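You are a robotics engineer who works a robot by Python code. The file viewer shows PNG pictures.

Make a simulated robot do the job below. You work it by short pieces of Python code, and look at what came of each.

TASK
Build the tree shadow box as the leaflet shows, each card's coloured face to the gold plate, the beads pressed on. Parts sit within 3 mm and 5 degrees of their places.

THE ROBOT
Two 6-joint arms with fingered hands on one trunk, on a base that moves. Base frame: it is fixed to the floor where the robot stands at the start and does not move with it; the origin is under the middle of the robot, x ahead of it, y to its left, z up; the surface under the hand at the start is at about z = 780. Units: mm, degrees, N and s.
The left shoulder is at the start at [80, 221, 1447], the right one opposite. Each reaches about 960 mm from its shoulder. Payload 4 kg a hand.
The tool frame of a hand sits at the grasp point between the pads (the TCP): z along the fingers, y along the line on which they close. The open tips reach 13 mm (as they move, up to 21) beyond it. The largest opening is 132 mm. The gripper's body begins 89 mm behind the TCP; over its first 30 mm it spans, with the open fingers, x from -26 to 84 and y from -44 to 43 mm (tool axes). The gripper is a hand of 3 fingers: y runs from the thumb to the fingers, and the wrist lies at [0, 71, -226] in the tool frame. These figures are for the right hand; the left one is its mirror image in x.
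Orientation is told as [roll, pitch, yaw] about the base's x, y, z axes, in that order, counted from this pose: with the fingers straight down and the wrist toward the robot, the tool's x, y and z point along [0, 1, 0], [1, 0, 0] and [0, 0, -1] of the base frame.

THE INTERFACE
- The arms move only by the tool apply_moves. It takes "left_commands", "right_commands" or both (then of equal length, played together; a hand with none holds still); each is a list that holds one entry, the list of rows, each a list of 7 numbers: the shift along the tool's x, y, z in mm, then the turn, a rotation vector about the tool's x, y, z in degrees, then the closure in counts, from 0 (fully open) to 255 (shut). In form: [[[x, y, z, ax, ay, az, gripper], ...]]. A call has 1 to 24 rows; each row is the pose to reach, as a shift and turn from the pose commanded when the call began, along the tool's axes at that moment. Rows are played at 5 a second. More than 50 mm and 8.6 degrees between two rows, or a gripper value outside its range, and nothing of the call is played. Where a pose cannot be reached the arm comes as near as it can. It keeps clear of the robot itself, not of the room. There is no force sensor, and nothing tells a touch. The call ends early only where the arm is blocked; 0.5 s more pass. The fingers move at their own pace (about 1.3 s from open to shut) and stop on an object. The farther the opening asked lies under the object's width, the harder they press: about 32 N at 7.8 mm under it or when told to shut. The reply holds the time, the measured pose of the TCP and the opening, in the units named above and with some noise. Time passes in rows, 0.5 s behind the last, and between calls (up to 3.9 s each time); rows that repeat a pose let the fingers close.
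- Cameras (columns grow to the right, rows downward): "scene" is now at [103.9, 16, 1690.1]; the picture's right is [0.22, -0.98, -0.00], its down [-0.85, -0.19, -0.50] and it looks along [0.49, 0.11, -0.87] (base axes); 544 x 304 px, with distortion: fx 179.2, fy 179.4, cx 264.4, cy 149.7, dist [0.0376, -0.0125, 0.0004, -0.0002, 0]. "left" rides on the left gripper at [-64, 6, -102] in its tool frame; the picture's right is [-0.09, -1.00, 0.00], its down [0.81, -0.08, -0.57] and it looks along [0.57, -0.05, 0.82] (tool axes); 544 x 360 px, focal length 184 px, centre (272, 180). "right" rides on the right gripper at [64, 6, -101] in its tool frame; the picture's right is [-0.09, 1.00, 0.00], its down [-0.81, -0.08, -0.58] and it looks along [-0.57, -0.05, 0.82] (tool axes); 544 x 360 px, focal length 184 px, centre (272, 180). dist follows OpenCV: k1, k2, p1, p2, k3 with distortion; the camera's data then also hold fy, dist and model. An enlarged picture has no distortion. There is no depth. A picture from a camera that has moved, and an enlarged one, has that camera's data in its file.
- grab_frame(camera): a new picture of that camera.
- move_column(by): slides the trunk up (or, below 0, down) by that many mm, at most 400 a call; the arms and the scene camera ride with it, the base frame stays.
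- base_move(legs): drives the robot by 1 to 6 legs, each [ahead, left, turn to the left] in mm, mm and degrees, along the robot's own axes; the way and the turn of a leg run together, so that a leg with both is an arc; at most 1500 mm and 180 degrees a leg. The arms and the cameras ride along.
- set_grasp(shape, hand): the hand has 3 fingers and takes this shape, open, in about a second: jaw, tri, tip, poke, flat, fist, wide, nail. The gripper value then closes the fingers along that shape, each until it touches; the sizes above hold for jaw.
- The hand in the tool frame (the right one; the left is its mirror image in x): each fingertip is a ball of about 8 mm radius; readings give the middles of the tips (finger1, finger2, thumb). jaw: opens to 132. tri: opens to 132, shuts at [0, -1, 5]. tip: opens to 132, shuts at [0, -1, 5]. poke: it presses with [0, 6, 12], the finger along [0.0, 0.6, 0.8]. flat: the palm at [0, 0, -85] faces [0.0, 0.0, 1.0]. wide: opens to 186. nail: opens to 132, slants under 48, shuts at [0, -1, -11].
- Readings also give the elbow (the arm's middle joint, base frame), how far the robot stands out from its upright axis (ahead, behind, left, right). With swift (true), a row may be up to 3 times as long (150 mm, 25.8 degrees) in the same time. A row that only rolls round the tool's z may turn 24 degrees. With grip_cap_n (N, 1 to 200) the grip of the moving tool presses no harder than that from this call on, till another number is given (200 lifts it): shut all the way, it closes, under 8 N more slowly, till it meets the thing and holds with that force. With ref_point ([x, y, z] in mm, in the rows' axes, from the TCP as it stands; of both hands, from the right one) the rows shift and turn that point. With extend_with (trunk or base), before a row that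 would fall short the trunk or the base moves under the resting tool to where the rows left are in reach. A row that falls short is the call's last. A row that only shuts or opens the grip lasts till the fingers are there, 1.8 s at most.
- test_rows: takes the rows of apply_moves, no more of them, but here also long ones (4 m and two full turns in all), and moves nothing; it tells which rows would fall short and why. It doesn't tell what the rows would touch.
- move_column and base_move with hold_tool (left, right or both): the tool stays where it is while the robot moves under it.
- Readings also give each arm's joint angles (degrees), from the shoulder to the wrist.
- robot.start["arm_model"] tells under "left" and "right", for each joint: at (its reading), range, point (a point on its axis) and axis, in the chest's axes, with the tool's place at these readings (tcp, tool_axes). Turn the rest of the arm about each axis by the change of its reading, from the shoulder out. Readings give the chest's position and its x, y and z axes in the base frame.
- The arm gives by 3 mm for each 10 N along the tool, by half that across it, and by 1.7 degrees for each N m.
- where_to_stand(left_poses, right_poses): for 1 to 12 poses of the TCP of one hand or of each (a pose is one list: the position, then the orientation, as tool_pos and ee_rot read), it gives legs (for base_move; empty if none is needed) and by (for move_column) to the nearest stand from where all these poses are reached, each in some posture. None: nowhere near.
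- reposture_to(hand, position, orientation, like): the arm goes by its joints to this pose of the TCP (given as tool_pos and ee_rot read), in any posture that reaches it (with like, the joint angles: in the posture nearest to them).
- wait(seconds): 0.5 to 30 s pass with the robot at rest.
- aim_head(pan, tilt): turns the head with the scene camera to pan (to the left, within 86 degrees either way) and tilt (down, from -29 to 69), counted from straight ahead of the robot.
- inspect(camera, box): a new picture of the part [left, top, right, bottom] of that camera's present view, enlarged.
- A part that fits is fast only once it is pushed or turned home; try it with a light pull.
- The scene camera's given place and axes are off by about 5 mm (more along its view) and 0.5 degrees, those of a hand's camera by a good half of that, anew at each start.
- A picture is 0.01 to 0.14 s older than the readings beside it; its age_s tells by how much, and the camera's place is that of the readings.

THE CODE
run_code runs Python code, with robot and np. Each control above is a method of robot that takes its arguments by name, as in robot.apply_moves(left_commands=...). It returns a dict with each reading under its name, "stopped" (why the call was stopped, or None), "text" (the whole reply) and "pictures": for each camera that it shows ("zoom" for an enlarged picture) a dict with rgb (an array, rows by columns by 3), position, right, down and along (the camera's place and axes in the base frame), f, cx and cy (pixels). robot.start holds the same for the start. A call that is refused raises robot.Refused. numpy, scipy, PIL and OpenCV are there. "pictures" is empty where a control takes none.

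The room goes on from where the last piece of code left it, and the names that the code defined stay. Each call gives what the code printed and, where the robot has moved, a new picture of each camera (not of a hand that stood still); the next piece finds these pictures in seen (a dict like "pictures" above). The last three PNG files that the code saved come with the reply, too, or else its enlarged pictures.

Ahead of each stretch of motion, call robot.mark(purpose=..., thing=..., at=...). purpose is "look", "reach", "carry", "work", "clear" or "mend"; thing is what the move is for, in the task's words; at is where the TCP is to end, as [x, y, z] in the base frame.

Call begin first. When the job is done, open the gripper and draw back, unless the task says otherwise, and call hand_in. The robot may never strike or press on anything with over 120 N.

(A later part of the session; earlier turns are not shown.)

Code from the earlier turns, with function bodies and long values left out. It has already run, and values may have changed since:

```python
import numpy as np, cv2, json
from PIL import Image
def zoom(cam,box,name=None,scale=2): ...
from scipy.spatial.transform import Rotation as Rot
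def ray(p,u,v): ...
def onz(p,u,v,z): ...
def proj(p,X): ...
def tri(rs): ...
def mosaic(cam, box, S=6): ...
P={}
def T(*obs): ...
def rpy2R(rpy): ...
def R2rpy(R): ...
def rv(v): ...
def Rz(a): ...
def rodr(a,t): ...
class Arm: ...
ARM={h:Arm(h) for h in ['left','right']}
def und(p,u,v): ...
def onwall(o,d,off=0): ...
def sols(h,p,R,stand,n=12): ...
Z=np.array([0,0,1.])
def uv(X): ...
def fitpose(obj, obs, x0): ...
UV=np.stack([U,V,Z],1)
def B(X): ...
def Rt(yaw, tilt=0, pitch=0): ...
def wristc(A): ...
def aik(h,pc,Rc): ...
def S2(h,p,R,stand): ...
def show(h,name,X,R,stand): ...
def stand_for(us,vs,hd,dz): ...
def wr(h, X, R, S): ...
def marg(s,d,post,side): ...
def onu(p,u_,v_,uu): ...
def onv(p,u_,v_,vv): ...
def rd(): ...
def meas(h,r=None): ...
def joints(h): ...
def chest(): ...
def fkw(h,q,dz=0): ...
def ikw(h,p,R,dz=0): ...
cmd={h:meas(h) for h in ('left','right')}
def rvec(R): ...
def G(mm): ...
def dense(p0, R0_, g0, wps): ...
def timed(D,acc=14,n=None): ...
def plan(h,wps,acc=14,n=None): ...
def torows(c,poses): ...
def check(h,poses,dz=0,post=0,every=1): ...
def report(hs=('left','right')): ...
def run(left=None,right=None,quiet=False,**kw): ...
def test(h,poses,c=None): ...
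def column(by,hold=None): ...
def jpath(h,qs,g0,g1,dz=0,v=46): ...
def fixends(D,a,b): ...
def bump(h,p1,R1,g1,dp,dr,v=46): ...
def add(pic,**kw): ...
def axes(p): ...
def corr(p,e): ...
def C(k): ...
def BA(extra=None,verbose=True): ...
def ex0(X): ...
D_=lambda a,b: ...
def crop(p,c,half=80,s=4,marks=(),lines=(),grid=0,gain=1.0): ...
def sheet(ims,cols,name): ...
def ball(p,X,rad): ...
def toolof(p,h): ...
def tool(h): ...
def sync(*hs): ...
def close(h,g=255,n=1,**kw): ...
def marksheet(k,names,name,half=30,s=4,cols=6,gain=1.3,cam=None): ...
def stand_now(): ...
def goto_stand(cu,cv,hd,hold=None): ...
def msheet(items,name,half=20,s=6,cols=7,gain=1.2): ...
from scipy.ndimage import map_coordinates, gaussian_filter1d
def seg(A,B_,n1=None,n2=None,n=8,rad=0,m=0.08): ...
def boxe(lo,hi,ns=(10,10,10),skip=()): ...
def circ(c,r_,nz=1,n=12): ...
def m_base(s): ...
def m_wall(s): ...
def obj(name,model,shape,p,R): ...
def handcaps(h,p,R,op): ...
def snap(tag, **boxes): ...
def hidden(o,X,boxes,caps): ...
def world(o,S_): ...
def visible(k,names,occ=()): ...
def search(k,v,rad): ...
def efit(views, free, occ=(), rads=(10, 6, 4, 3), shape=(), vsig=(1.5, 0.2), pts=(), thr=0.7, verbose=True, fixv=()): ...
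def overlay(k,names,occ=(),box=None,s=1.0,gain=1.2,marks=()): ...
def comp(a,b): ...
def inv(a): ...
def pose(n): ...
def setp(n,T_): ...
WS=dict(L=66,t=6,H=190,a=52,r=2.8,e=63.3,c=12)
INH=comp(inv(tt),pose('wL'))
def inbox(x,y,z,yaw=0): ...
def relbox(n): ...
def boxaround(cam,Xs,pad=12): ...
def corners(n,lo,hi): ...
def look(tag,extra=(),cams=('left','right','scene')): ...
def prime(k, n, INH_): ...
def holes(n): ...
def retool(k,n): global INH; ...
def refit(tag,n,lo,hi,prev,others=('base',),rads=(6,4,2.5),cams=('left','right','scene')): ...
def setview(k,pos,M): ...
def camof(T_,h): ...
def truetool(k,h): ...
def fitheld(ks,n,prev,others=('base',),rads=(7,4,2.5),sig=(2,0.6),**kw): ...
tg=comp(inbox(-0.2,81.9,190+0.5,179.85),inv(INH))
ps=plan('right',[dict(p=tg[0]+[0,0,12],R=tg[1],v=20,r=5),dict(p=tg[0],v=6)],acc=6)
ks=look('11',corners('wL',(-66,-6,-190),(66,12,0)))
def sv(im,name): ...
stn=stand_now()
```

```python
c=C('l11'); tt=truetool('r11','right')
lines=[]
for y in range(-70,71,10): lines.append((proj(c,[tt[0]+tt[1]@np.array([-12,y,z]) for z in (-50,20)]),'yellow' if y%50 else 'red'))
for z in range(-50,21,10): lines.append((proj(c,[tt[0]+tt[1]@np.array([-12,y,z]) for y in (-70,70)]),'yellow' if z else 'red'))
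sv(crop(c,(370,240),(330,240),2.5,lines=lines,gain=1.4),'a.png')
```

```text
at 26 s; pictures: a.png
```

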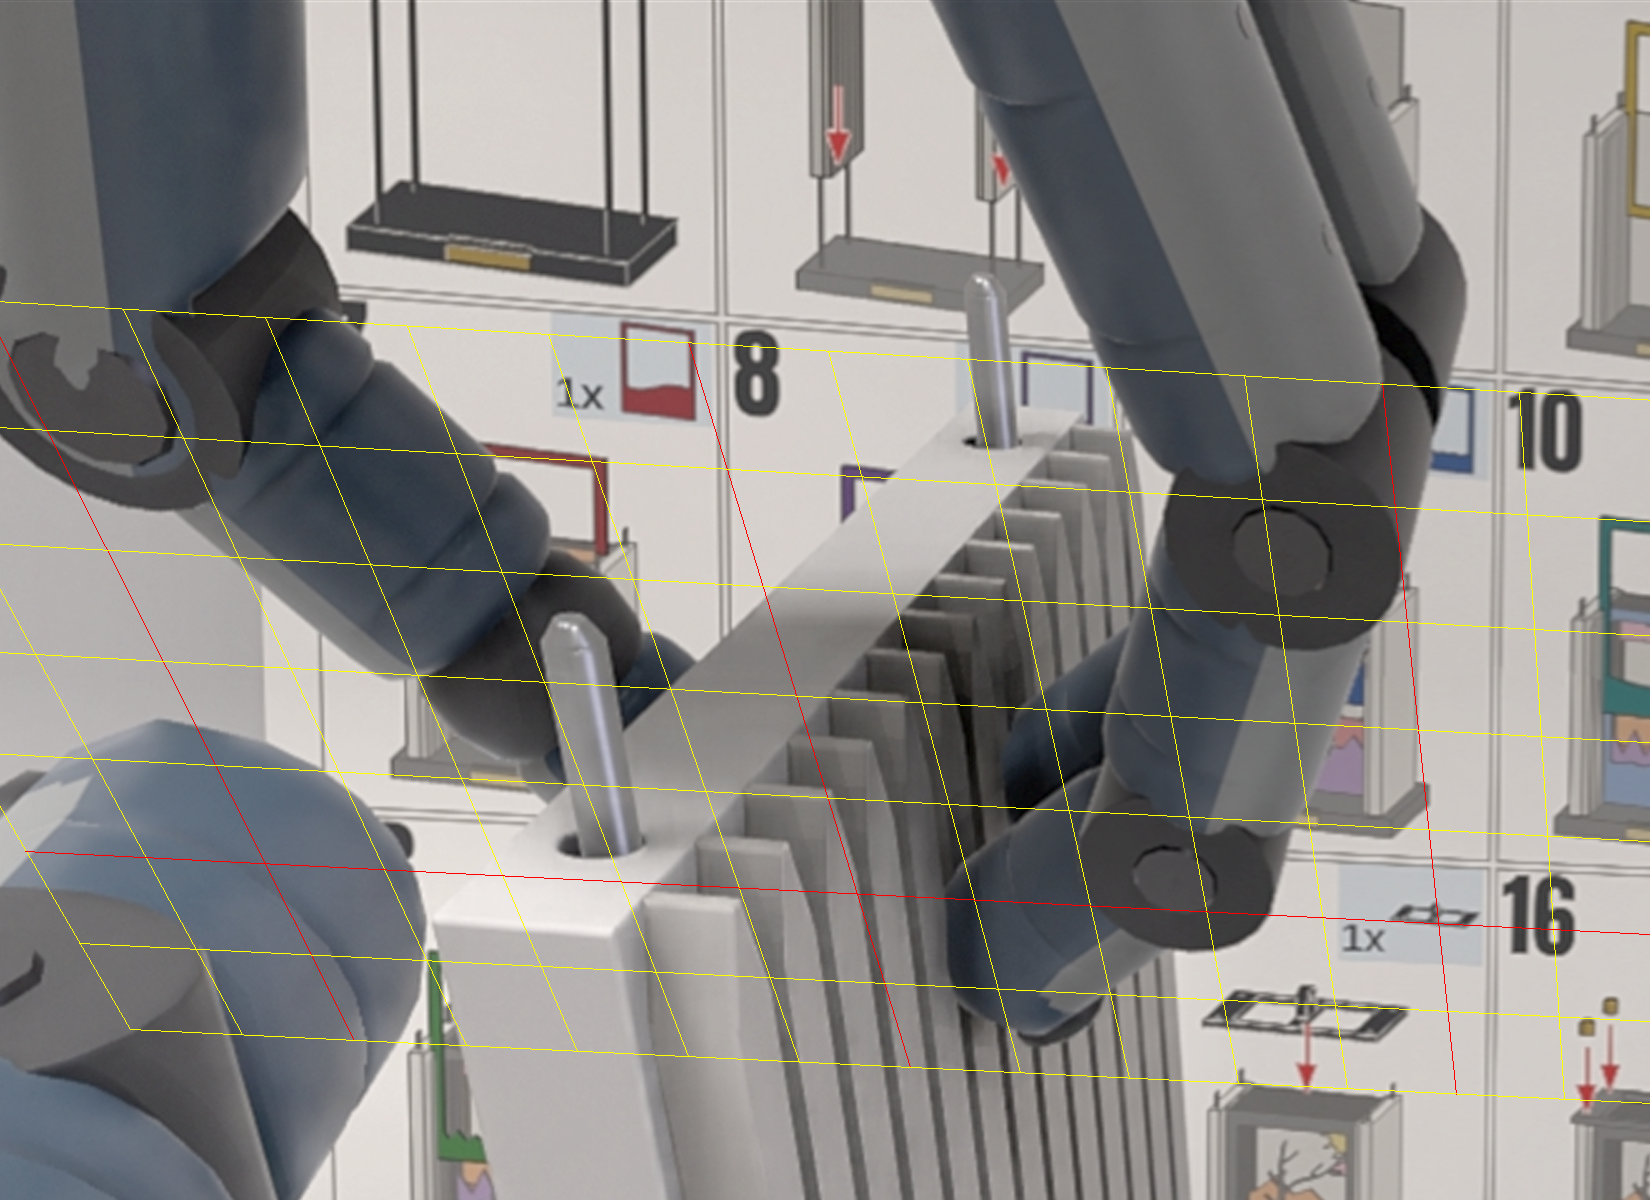

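```python
Rg=Rt(89.8,0,-2.3); Pg=B([502.2,-34.2,960]); Ppre=Pg+[0,0,45]
p0,R0c=cmd['right']
def spin(h,pa,Ra,pb,Rb,g0,g1,dq,v=85):
    qa=ikw(h,pa,Ra)[0][0]; qb=ikw(h,pb,Rb)[0][0]
    return fixends(jpath(h,[qa,qa+(qb-qa)/3+np.array(dq[0]),qa+2*(qb-qa)/3+np.array(dq[1]),qb],g0,g1,v=v),(pa,Ra),(pb,Rb))
def smooth(D,w=12):
    # round the joins of a dense path
    ds=np.r_[0,np.cumsum([max(np.linalg.norm(b[0]-a[0]),5.8*np.linalg.norm(rvec(a[1].T@b[1])),1e-6) for a,b in zip(D,D[1:])])]
    s=np.linspace(0,ds[-1],int(ds[-1]/2)+2); Q=Rot.from_matrix([d[1] for d in D]).as_quat()
    for i in range(1,len(Q)):
        if Q[i]@Q[i-1]<0: Q[i]*=-1
    A=np.c_[[d[0] for d in D],Q,[d[2] for d in D],[d[3] for d in D]]; A=np.stack([np.interp(s,ds,A[:,j]) for j in range(9)],1)
    m=min(len(A)-1,int(2*w)); E=np.vstack([2*A[0]-A[m:0:-1],A,2*A[-1]-A[-2:-m-2:-1]]); A2=gaussian_filter1d(E,w/2,axis=0)[m:-m]; A2[:,8]=np.maximum(A2[:,8],1)
    return [(a[:3],Rot.from_quat(a[3:7]).as_matrix(),a[7],a[8]) for a in A2]
pa=p0+[0,0,60]
D=dense(p0,R0c,G(34),[dict(p=pa,v=40)])+spin('right',pa,R0c,Ppre+[0,0,15],Rg,G(34),G(27),[[0,4,12,0,-50,0],[0,10,0,0,-35,0]])+dense(Ppre+[0,0,15],Rg,G(27),[dict(p=Ppre,v=30)])
ps_go=timed(smooth(D),acc=22); check('right',ps_go)
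```

```text
0 [478 763 985] tilt 15 wrist [ 412  709 1206] low 971 d 645 ([-36, 32, 65, 3, -58, 153], 19.5)
1 [ 479  762 1018] tilt 15 wrist [ 412  709 1239] low 1003 d 631 ([-36, 33, 70, 2, -63, 153], 19.3)
2 [ 508  731 1042] tilt 20 wrist [ 431  694 1263] low 1027 d 619 ([-34, 33, 74, 1, -70, 145], 26.8)
3 [ 556  675 1058] tilt 29 wrist [ 463  665 1276] low 1040 d 608 ([-30, 32, 77, 0, -78, 131], 36.9)
4 [ 607  611 1079] tilt 39 wrist [ 498  627 1289] low 1056 d 596 ([-24, 31, 81, -3, -87, 115], 28.4)
5 [ 651  548 1099] tilt 46 wrist [ 531  584 1300] low 1073 d 583 ([-19, 30, 84, -5, -94, 97], 20.7)
6 [ 689  487 1116] tilt 52 wrist [ 561  535 1309] low 1086 d 572 ([-13, 29, 87, -7, -101, 78], 14.0)
7 [ 719  428 1126] tilt 54 wrist [ 586  481 1314] low 1095 d 560 ([-7, 28, 90, -10, -106, 58], 8.5)
8 [ 739  371 1129] tilt 55 wrist [ 605  424 1317] low 1098 d 550 ([0, 27, 93, -13, -110, 37], 4.6)
9 [ 748  317 1124] tilt 53 wrist [ 618  364 1316] low 1095 d 541 ([7, 26, 95, -16, -113, 15], 2.1)
10 [ 746  263 1114] tilt 49 wrist [ 623  304 1312] low 1087 d 532 ([13, 24, 97, -18, -114, -6], 1.1)
11 [ 731  211 1100] tilt 44 wrist [ 619  246 1305] low 1075 d 523 ([20, 22, 99, -21, -113, -28], 1.6)
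12 [ 705  159 1082] tilt 37 wrist [ 608  191 1296] low 1060 d 515 ([26, 19, 101, -24, -112, -49], 3.3)
13 [ 667  108 1064] tilt 30 wrist [ 590  140 1285] low 1044 d 507 ([33, 17, 103, -27, -109, -69], 6.0)
14 [ 619   58 1046] tilt 21 wrist [ 565   95 1273] low 1028 d 498 ([39, 14, 105, -29, -105, -89], 9.5)
15 [ 569   15 1032] tilt 12 wrist [ 539   61 1262] low 1017 d 489 ([44, 11, 107, -31, -102, -106], 13.2)
16 [ 529  -15 1024] tilt 6 wrist [ 517   40 1254] low 1010 d 482 ([48, 9, 108, -33, -99, -118], 16.0)
17 [ 506  -32 1015] tilt 3 wrist [ 504   29 1244] low 1002 d 481 ([50, 7, 109, -34, -96, -124], 18.5)
18 [ 502  -34 1005] tilt 2 wrist [ 502   28 1234] low 992 d 486 ([50, 7, 108, -34, -95, -124], 20.1)
at 26 s; pictures: none, as the robot has not moved
```

```python
rows=[(p0,R0c,G(34))]+ps_go
print(robot.test_rows(right_commands=[torows(cmd['right'],rows)])['text'])
robot.mark(purpose='reach',thing='the second side wall',at=Pg.round().tolist())
r=run(right=rows,swift=True)
obj('wR',m_wall,WS,B([502.2,-31.35,975.7]),UV@Rz(179.8))
ks=snap('12',right=[150,20,400,340],left=[130,60,360,300])
sv(overlay('r12',['wR'],s=0.7),'a.png'); sv(P['l12']['rgb'],'b.png')
```

```text
right hand would fall short: row 18 (row 18: joint 5 at its end (1 is at the shoulder); short by 46.0 mm and 326.0 degrees; another posture of the arm reaches the last pose; with extend_with the robot looks for a place from which the rows are in reach)
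right fingertips at the last pose, as now bent (base frame): [[474.0, -140.0, 1000.0], [497.0, -146.0, 1000.0], [478.0, -171.0, 1001.0]]
right uv [ 506.24  -32.73 1005.2 ] err [4.04 1.47 0.2 ] rot err [ 0.  -0.   0.4] open 25.7 q [  49.8    7.   107.1  -33.7  -94.9 -123.9]
t 32.0 chest z 1498.2 stopped None
at 32 s; pictures: scene, right, a.png, b.png
```

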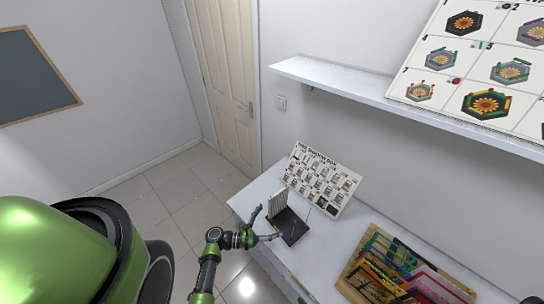

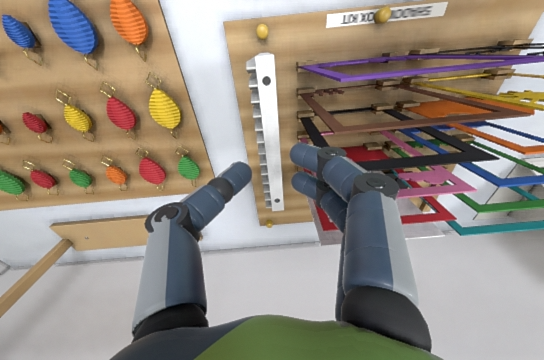

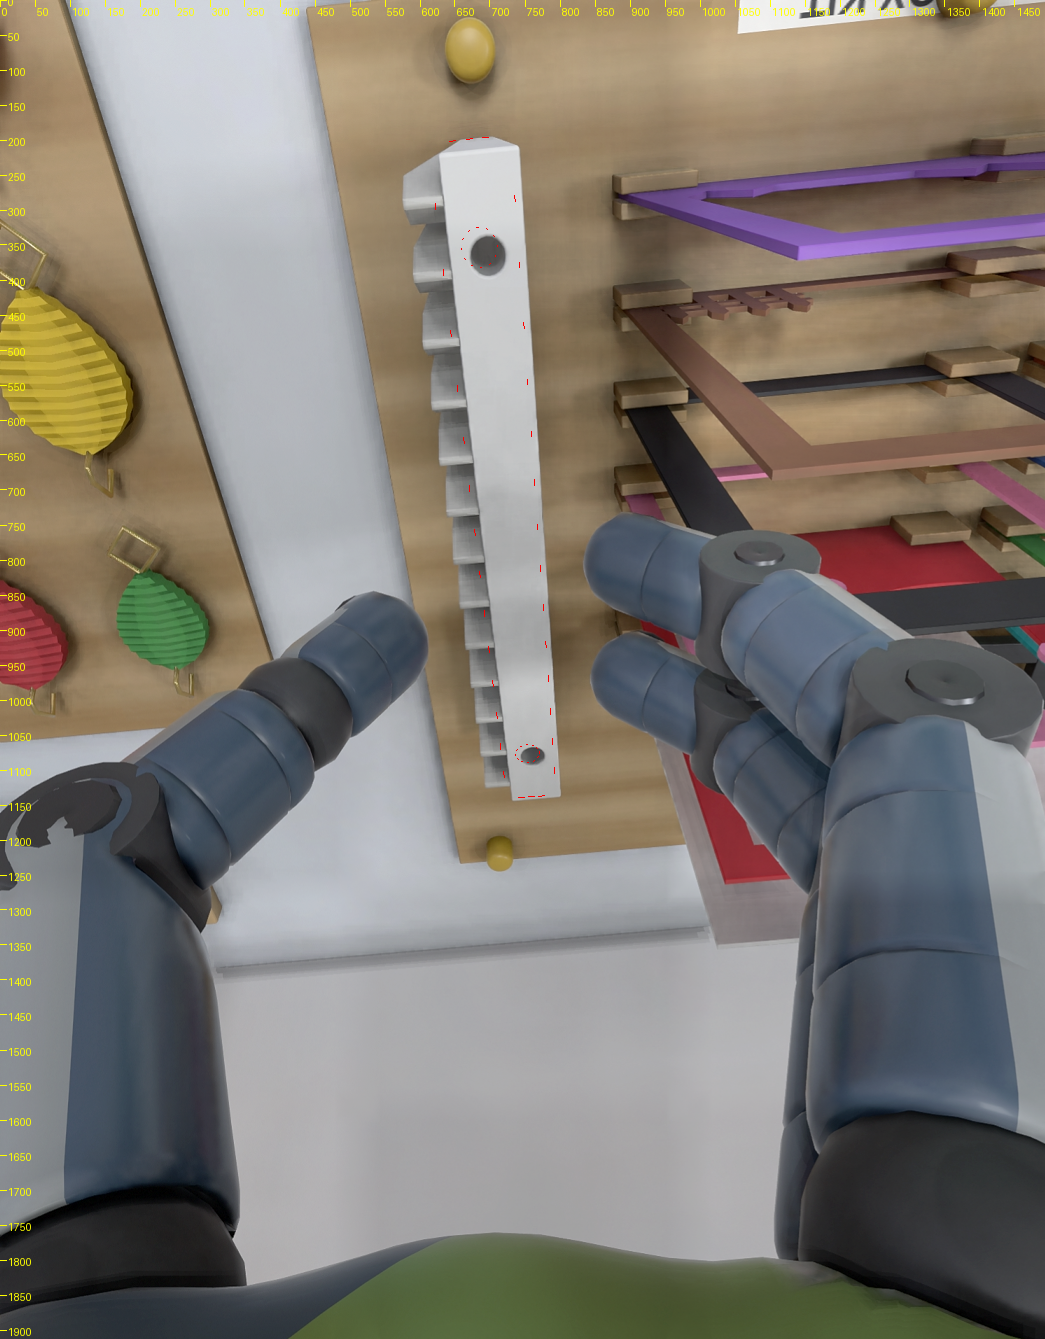

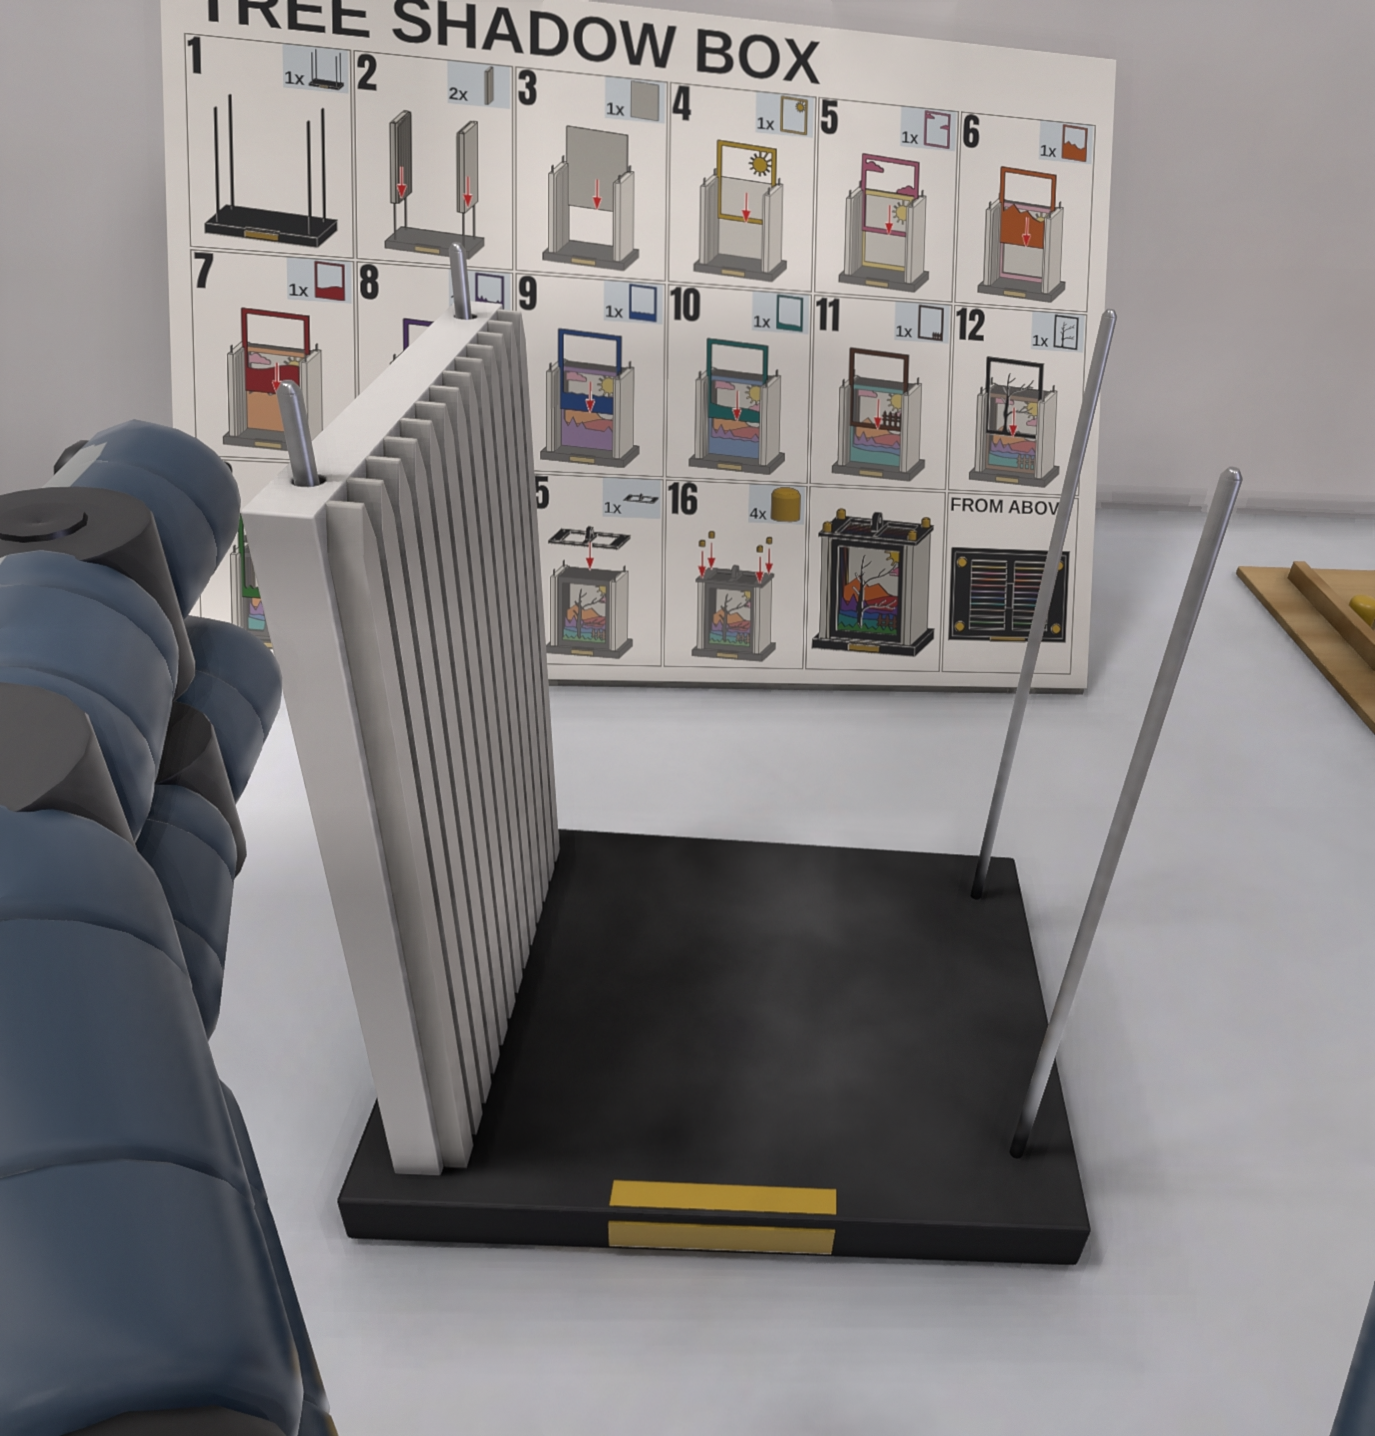

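```python
def torows(c,poses):
    p0,R0_=c; out=[]; prev=np.zeros(3)
    for p,R,g in poses:
        w=rvec(R0_.T@R); a=np.linalg.norm(w)
        if a>1e-6:
            alt=w/a*(a-360)
            if np.linalg.norm(alt-prev)<np.linalg.norm(w-prev): w=alt
        prev=w; out.append([*map(float,np.round(R0_.T@(p-p0),3)),*map(float,np.round(w,3)),float(np.clip(round(g,1),0,255))])
    return out
efit({'l12':['base','wL']},{'wL':(2,0.5),'base':((2,2,.01),(.01,.01,.5))},fixv=[],rads=(8,4,2.5)) if False else None
setp('wL',inbox(0,82,190,180)); c=C('l10'); setview('l12',c['position'],axes(c))
efit({'l12':['base','wL']},{'wL':(1,0.3)},rads=(10,5,2.5)); holes('wL')
efit({'r12':['wR']},{},pts=[('r12','wR',[52,0,0],(697,364)),('r12','wR',[-52,0,0],(760,1079))],rads=(5,3),vsig=(2,0.15))
tt=truetool('r12','right'); print('true - cmd',UV.T@(tt[0]-cmd['right'][0]),UV.T@rvec(tt[1]@cmd['right'][1].T))
msheet([('r12',['purple_R','brown_R','red_R','white_R','bdFR'])],'a.png')
```

```text
l12/base n=64 in=61 med=0.16 | l12/wL n=126 in=115 med=0.29
l12 [-0.55 -0.14 -0.83  0.08  0.01  0.04]
wL [479.83 764.69 990.74] [ -0.01  -0.05 173.37] sd [0.3  0.15 0.28 0.05 0.09 0.06]
rel [ -0.2   81.08 190.6 ] [  -0.01   -0.05 -179.92]
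-190 [array([51.65, 81.19,  0.56]), array([-52.35,  81.05,   0.64])]
0 [array([ 51.8 ,  81.15, 190.56]), array([-52.2 ,  81.01, 190.64])]
r12/wR n=61 in=58 med=0.32
pts [[-0.4, 1.1], [0.4, 0.4]]
r12 [-1.23 -0.88 -1.14 -0.09  0.03 -0.05]
true - cmd [2.09 0.21 0.19] [-0.01  0.05  0.45]
at 32 s; pictures: a.png
```

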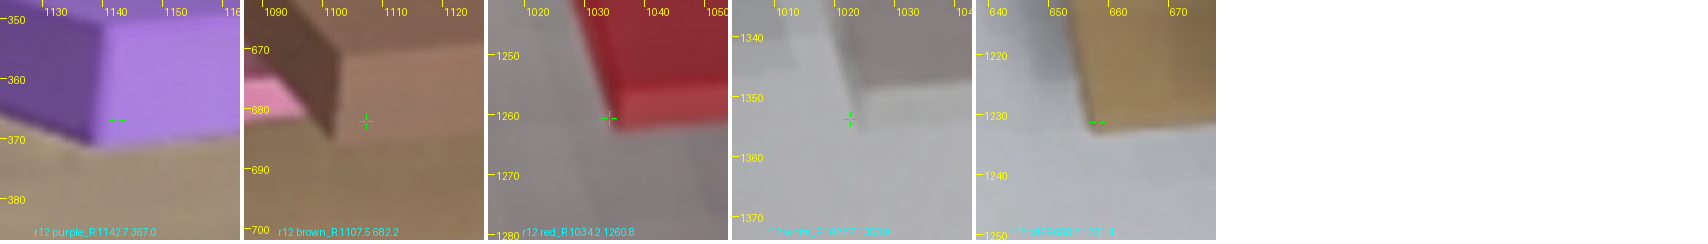

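```python
cmd['right']=tt
ps=plan('right',[dict(p=Pg+[0,0,28],R=Rg,g=G(27),v=15,r=8),dict(p=Pg,v=12)],acc=8)
ps+=[(Pg,Rg,255)]*2
r=run(right=ps); print(rd()['right_fingertips'])
INH=comp(inv(cmd['right']),pose('wR'))
ks=snap('13',right=[215,20,335,270]); setview('r13',*camof(cmd['right'],'right'))
efit({'r13':['wR']},{'wR':(1.5,(0.3,0.3,0.5))},fixv=['r13'],rads=(16,8,4,3))
INH=comp(inv(cmd['right']),pose('wR')); print(INH[0])
sv(overlay('r13',['wR'],s=0.7),'a.png')
```

```text
right uv [502.59 -33.36 957.2 ] err [ 0.39  0.84 -2.8 ] rot err [ 0.2   0.2  -0.19] open 13.8 q [  49.9    5.   101.4  -33.6  -88.9 -119.4]
t 34.8 chest z 1498.2 stopped None
[[12.0, 15.1, 4.5], [-11.8, 15.3, 5.5], [-0.2, -14.4, 3.4]]
r13/wR n=48 in=43 med=0.20
r13 [-1.95  0.57 -1.83 -0.13 -0.05 -0.29]
wR [503.19 -30.1  977.43] [  0.01   0.18 179.84] sd [0.05 0.02 0.16 0.3  0.03 0.03]
[ -0.98   4.8  -17.25]
at 35 s; pictures: scene, right, a.png
```

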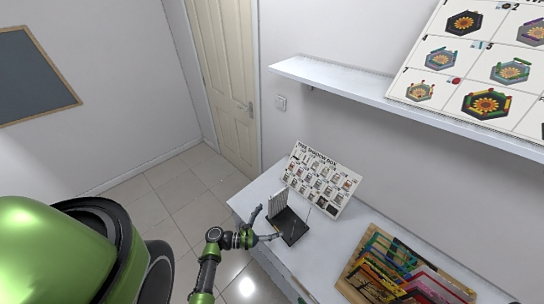

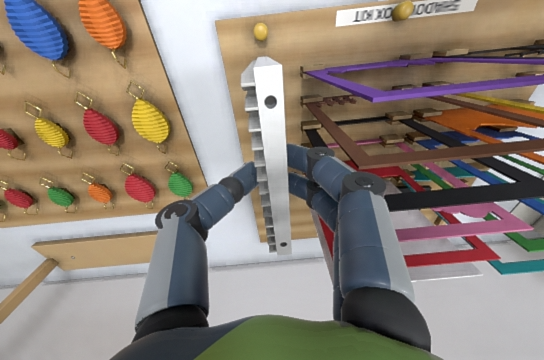

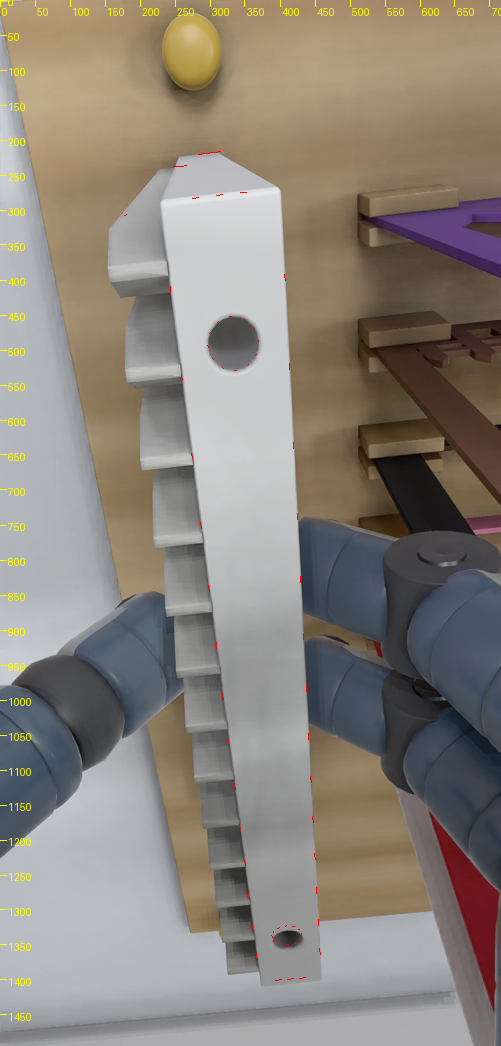

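```python
from scipy.interpolate import PchipInterpolator, CubicSpline
p0,R0c=cmd['right']; Sh=chest()[0]+chest()[1]@ARM['right'].sh
tgW=comp(inbox(0,-82.3,190+207+6,0),inv(INH)); print(uv(tgW[0]))
K=np.array([[502,-34,960,0],[503,-35,1005,0],[600,-48,1022,-4],[715,-35,1030,-45],[762,70,1045,-105],[762,210,1055,-150],[735,330,1090,-176],[665,430,1160,-184],[560,520,1212,-186.5],[*uv(tgW[0])[:2],1208,-186.5]],float)
K[0,:3]=uv(p0)
sK=np.r_[0,np.cumsum(np.maximum(np.linalg.norm(np.diff(K[:,:3],axis=0),axis=1),5.8*np.abs(np.diff(K[:,3]))))]
ss=np.linspace(0,sK[-1],260); KK=PchipInterpolator(sK,K)(ss)
def swing(p,R,th):
    d=p-Sh; d[2]=0; d/=np.linalg.norm(d); return rv(np.cross(d,Z)*th)@R
need=[]
for k in KK:
    p=B(k[:3]);R=Rz(k[3])@R0c
    for th in np.arange(0,60,1.):
        s,d=ikw('right',p,swing(p,R,th))
        if s is not None and abs(s[0][4])<=111.5: break
    need.append(th)
need=np.array(need); from scipy.ndimage import maximum_filter1d
TH=gaussian_filter1d(maximum_filter1d(need,25),8); TH*=np.clip(ss/60,0,1)*np.clip((ss[-1]-ss)/60,0,1); print(need[::10],TH[::10].round())
D=[(B(k[:3]),swing(B(k[:3]),Rz(k[3])@R0c,th),255,min(46,14+s_*0.5)) for k,th,s_ in zip(KK,TH,ss)]
D=fixends(D,(p0,R0c),(D[-1][0],tgW[1]))+dense(D[-1][0],tgW[1],255,[dict(p=tgW[0],v=12)])
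D=smooth(D,10); ps_w=timed(D,acc=10); print(len(ps_w))
WP=np.array([[x,y,z] for x in np.linspace(-66,66,5) for y in (-6,12) for z in np.linspace(-190,0,8)])
OB={'cards':([452,15,780],[642,339,977]),'lid':([660,55,780],[795,250,843]),'rail':([670,250,780],[800,345,806]),'board':([395,-85,780],[810,358,804]),'wall':([895,-900,780],[999,1500,2000]),'leaf':([700,495,780],[830,930,1090]),'rods':([400,590,780],[545,780,1008]),'stand':([670,-600,780],[830,-205,1220]),'shelf':([668,-900,1476],[900,1030,1500]),'bracket':([780,60,1345],[900,100,1480]),'lefthand':([200,595,960],[352,785,1100])}
def dbox(X,b): return np.linalg.norm(np.maximum(0,np.maximum(np.array(b[0])-X,X-np.array(b[1]))),axis=1)
def clear(poses,held=None,inh=None,h='right',obs=None):
    out={}
    for i,(p,R,g,*_) in enumerate(poses):
        pts_=[];rad=[]
        if held is not None: T_=comp((p,R),inh); pts_+=list(held@T_[1].T+T_[0]); rad+=[0]*len(held)
        for a,b,r_ in handcaps(h,p,R,132*(1-g/255)): pts_+=[a,b]; rad+=[r_,r_]
        pts_+=[p+R@np.array([70 if h=='right' else -70,6,-108]),p+R@np.array([0,71,-226.])]; rad+=[25,62]
        X=np.array(pts_)@UV
        for n,b in (obs or OB).items():
            d=(dbox(X,b)-rad).min()
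            if d<out.get(n,(1e9,))[0]: out[n]=(int(d),i)
    print({k:v for k,v in out.items() if v[0]<150})
clear(ps_w[3:-3],WP,INH); check('right',ps_w,every=3)
```

```text
[ 462.44  606.36 1185.71]
[ 0.  0.  0.  0.  0.  0.  0.  0.  1. 25. 30. 34. 35. 35. 33. 28. 20.  3.  0.  0.  0.  0.  0.  0.  0.  0.] [ 0.  0.  0.  0.  0.  0.  1.  6. 20. 30. 33. 35. 35. 35. 35. 33. 28. 20.  9.  2.  0.  0.  0.  0.  0.  0.]
43
{'cards': (13, 5), 'lid': (29, 22), 'rail': (73, 24), 'board': (38, 0), 'wall': (0, 19), 'leaf': (28, 32), 'rods': (29, 36), 'stand': (99, 3), 'shelf': (15, 31), 'bracket': (36, 8), 'lefthand': (64, 36)}
0 [502 -34 965] tilt 2 wrist [ 502   28 1194] low 953 d 508 ([50, 5, 103, -34, -90, -120], 25.4)
3 [ 537  -41 1016] tilt 2 wrist [ 539   21 1244] low 1003 d 510 ([49, 12, 102, -35, -96, -122], 18.7)
6 [ 656  -46 1026] tilt 2 wrist [ 672   14 1255] low 1013 d 620 ([44, 32, 74, -39, -100, -102], 14.7)
9 [ 706  -38 1029] tilt 3 wrist [ 743   11 1258] low 1016 d 682 ([42, 46, 50, -37, -107, -75], 7.7)
12 [ 730  -24 1033] tilt 15 wrist [ 732   28 1264] low 1019 d 665 ([41, 42, 58, -30, -111, -53], 4.2)
15 [ 747    2 1037] tilt 32 wrist [ 690   56 1261] low 1022 d 622 ([39, 33, 73, -21, -109, -32], 6.5)
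18 [ 760   49 1043] tilt 37 wrist [ 684   75 1265] low 1026 d 610 ([38, 31, 77, -5, -110, -7], 4.5)
21 [ 762  103 1047] tilt 37 wrist [ 676   95 1268] low 1031 d 598 ([36, 30, 80, 13, -111, 18], 4.3)
24 [ 762  173 1052] tilt 33 wrist [ 678  131 1269] low 1037 d 594 ([32, 29, 81, 28, -107, 44], 7.9)
27 [ 759  243 1061] tilt 19 wrist [ 708  181 1284] low 1046 d 613 ([27, 34, 76, 37, -105, 72], 10.2)
30 [ 736  327 1089] tilt 3 wrist [ 730  264 1317] low 1076 d 626 ([19, 39, 72, 39, -103, 103], 11.6)
33 [ 670  425 1156] tilt 2 wrist [ 665  363 1385] low 1144 d 567 ([8, 37, 89, 36, -106, 127], 8.8)
36 [ 576  507 1210] tilt 2 wrist [ 568  445 1438] low 1197 d 502 ([-5, 34, 104, 32, -111, 145], 4.4)
39 [ 483  588 1210] tilt 2 wrist [ 475  526 1439] low 1197 d 476 ([-19, 31, 110, 24, -109, 155], 6.3)
42 [ 462  606 1186] tilt 2 wrist [ 454  545 1414] low 1173 d 478 ([-22, 29, 109, 22, -105, 156], 10.0)
at 35 s; pictures: none, as the robot has not moved
```

```python
def loop(dz,pstart,K):
    K=np.array(K,float); K[0,:3]=uv(pstart)
    sK=np.r_[0,np.cumsum(np.maximum(np.linalg.norm(np.diff(K[:,:3],axis=0),axis=1),5.8*np.abs(np.diff(K[:,3]))))]
    ss=np.linspace(0,sK[-1],260); KK=PchipInterpolator(sK,K)(ss); need=[]
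    for k in KK:
        p=B(k[:3]);R=Rz(k[3])@R0c
        for th in np.arange(0,60,1.):
            s,d=ikw('right',p,swing(p,R,th),dz)
            if s is not None and abs(s[0][4])<=112 and d<708: break
        need.append(th)
    need=np.array(need); TH=gaussian_filter1d(maximum_filter1d(need,25),8); TH*=np.clip(ss/60,0,1)*np.clip((ss[-1]-ss)/60,0,1); print(need[::10],TH[::10].round())
    D=[(B(k[:3]),swing(B(k[:3]),Rz(k[3])@R0c,th),255,48) for k,th,s_ in zip(KK,TH,ss)]
    D=fixends(D,(pstart,R0c),(D[-1][0],tgW[1]))+dense(D[-1][0],tgW[1],255,[dict(p=tgW[0],v=12)])
    return timed(smooth(D,10),acc=10)
K=[[0,0,0,0],[600,-52,1045,-4],[705,-35,1048,-48],[738,60,1048,-105],[742,200,1052,-150],[724,330,1075,-176],[640,440,1135,-184],[540,520,1205,-186.5],[*uv(tgW[0])[:2],1205,-186.5]]
ps_w=loop(85,p0+[0,0,85],K); print(len(ps_w)); clear(ps_w[:-3],WP,INH); check('right',ps_w,dz=85,every=3)
```

```text
[ 0.  0.  0.  0.  0.  0.  2.  6.  8. 10. 11. 11. 10.  9.  7.  4.  1.  0.  0.  0.  0.  0.  0.  0.  0.  0.] [ 0.  0.  0.  0.  1.  3.  6.  8. 10. 11. 11. 11. 11. 10.  9.  7.  5.  2.  0.  0.  0.  0.  0.  0.  0.  0.]
38
{'cards': (6, 26), 'lid': (28, 13), 'rail': (77, 23), 'board': (64, 10), 'wall': (67, 24), 'leaf': (40, 30), 'rods': (24, 34), 'stand': (97, 5), 'shelf': (45, 30), 'bracket': (4, 16), 'lefthand': (63, 34)}
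0 [ 507  -35 1045] tilt 2 wrist [ 507   27 1274] low 1032 d 515 ([50, 6, 101, -34, -89, -120], 26.1)
3 [ 578  -50 1045] tilt 2 wrist [ 580   12 1274] low 1032 d 575 ([48, 17, 87, -35, -88, -114], 26.6)
6 [ 669  -47 1047] tilt 2 wrist [ 691   11 1275] low 1034 d 663 ([44, 35, 58, -38, -95, -88], 20.3)
9 [ 704  -36 1048] tilt 7 wrist [ 727   15 1278] low 1035 d 692 ([42, 42, 45, -33, -101, -61], 14.4)
12 [ 723   -9 1048] tilt 12 wrist [ 742   25 1282] low 1034 d 701 ([41, 46, 39, -22, -106, -35], 9.0)
15 [ 736   37 1048] tilt 13 wrist [ 754   44 1284] low 1034 d 705 ([39, 48, 36, -6, -110, -9], 4.9)
18 [ 740   94 1048] tilt 12 wrist [ 754   71 1284] low 1035 d 700 ([37, 46, 40, 11, -112, 18], 3.2)
21 [ 742  171 1051] tilt 8 wrist [ 755  123 1282] low 1038 d 694 ([32, 44, 44, 28, -108, 48], 7.3)
24 [ 736  269 1061] tilt 3 wrist [ 746  209 1290] low 1048 d 678 ([24, 40, 52, 37, -98, 80], 16.6)
27 [ 688  390 1102] tilt 2 wrist [ 686  328 1331] low 1089 d 620 ([12, 31, 74, 36, -93, 110], 21.9)
30 [ 600  474 1170] tilt 2 wrist [ 593  412 1399] low 1158 d 538 ([0, 25, 96, 32, -98, 131], 17.1)
33 [ 504  557 1205] tilt 2 wrist [ 496  496 1434] low 1192 d 490 ([-14, 22, 107, 25, -99, 147], 16.1)
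36 [ 463  606 1191] tilt 2 wrist [ 455  545 1419] low 1178 d 497 ([-22, 21, 105, 21, -94, 151], 20.6)
37 [ 462  606 1186] tilt 2 wrist [ 454  545 1414] low 1173 d 499 ([-22, 21, 105, 21, -94, 151], 20.9)
at 35 s; pictures: none, as the robot has not moved
```

```python
robot.mark(purpose='carry',thing='the second side wall',at=(tgW[0]-[0,0,213]).round().tolist())
column(85,hold='left')
_timed=timed
def halves(D,acc=10,maxn=24):
    a=_timed(D,acc)
    if len(a)<=maxn: return [a]
    m=len(D)//2; return [_timed(D[:m+1],acc),_timed(D[m:],acc)]
K=[[0,0,0,0],[600,-52,1045,-4],[705,-35,1048,-48],[738,60,1048,-105],[742,200,1052,-150],[734,345,1080,-176],[655,445,1142,-184],[545,520,1205,-186.5],[*uv(tgW[0])[:2],1205,-186.5]]
timed=halves; H2=loop(0,cmd['right'][0],K); timed=_timed
print([len(x) for x in H2]); clear((H2[0]+H2[1])[:-3],WP,INH)
t=robot.test_rows(right_commands=[torows(cmd['right'],H2[0])])['text']; print(t)
if t.startswith('every'): r=run(right=H2[0])
```

```text
left uv [ 335.12  690.43 1009.9 ] err [ 0.12  0.43 -0.1 ] rot err [-0.03 -0.2  -0.2 ] open 131.9 q [ 22.6 -10.1  71.9  87.7 -94.5 -28.3]
right uv [ 502.71  -33.84 1043.5 ] err [ 0.51  0.36 -1.5 ] rot err [ 0.   0.1 -0.2] open 13.6 q [  50.     5.   101.6  -33.7  -89.  -119.5]
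t 36.8 chest z 1581.2 stopped None
[ 0.  0.  0.  0.  0.  0.  2.  5.  8. 10. 11. 11. 10.  9.  7.  4.  1.  0.  0.  0.  0.  0.  0.  0.  0.  0.] [ 0.  0.  0.  0.  1.  3.  6.  8. 10. 11. 11. 11. 11. 10.  9.  7.  5.  2.  0.  0.  0.  0.  0.  0.  0.  0.]
[21, 21]
{'cards': (15, 7), 'lid': (28, 13), 'rail': (77, 27), 'board': (64, 10), 'wall': (64, 28), 'leaf': (28, 34), 'rods': (24, 38), 'stand': (97, 5), 'shelf': (34, 34), 'bracket': (3, 17), 'lefthand': (65, 38)}
every row is in reach
right fingertips at the last pose, as now bent (base frame): [[762.0, -94.0, 1045.0], [745.0, -111.0, 1044.0], [733.0, -82.0, 1041.0]]
right uv [ 742.23   94.45 1046.8 ] err [ 2.27 -1.12 -1.61] rot err [ 0.01  0.17 -0.12] open 13.5 q [  36.7   46.4   38.8   12.  -111.5   18.5]
t 42.2 chest z 1581.1 stopped None
at 42 s; pictures: scene, right
```

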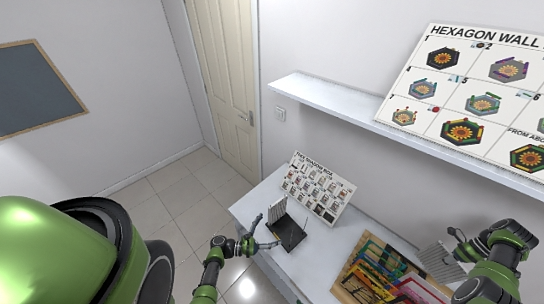

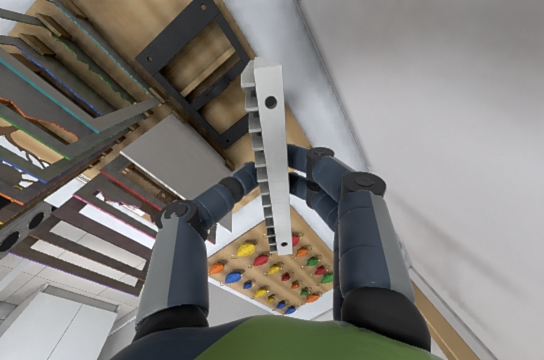

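```python
t=robot.test_rows(right_commands=[torows(cmd['right'],H2[1])])['text']; print(t)
if t.startswith('every'):
    r=run(right=H2[1])
    setp('wR',comp(cmd['right'],INH)); ks=look('14',corners('wR',(-66,-6,-190),(66,12,0)))
    efit({k:['base','wL'] for k in ks},{},occ=['wR'],rads=(20,10,5,3))
    prime_=truetool('r14','right'); setp('wR',comp(prime_,INH))
    for k,nm_ in zip(ks,'abc'): sv(overlay(k,['base','wL','wR'],s=min(1.8,1400/max(P[k]['rgb'].shape))),nm_+'.png')
```

```text
every row is in reach
right fingertips at the last pose, as now bent (base frame): [[609.0, 455.0, 1180.0], [586.0, 464.0, 1180.0], [608.0, 485.0, 1181.0]]
right uv [ 464.85  608.21 1185.5 ] err [ 2.4   1.85 -0.21] rot err [ 0.24  0.26 -0.05] open 13.5 q [-22.   21.3 104.4  21.4 -93.3 151. ]
t 47.0 chest z 1581.7 stopped None
l14/base n=65 in=61 med=0.14 | l14/wL n=127 in=115 med=0.30 | r14/base n=23 in=16 med=0.41 | r14/wL n=128 in=100 med=0.32 | s14/base n=56 in=52 med=0.20 | s14/wL n=131 in=126 med=0.12
l14 [ 0.17  0.03 -1.49  0.07  0.03  0.05]
r14 [ 1.36 -1.46 -0.92 -0.11 -0.07 -0.13]
s14 [0.59 0.56 1.64 0.03 0.07 0.11]
at 47 s; pictures: scene, right, a.png, b.png, c.png
```

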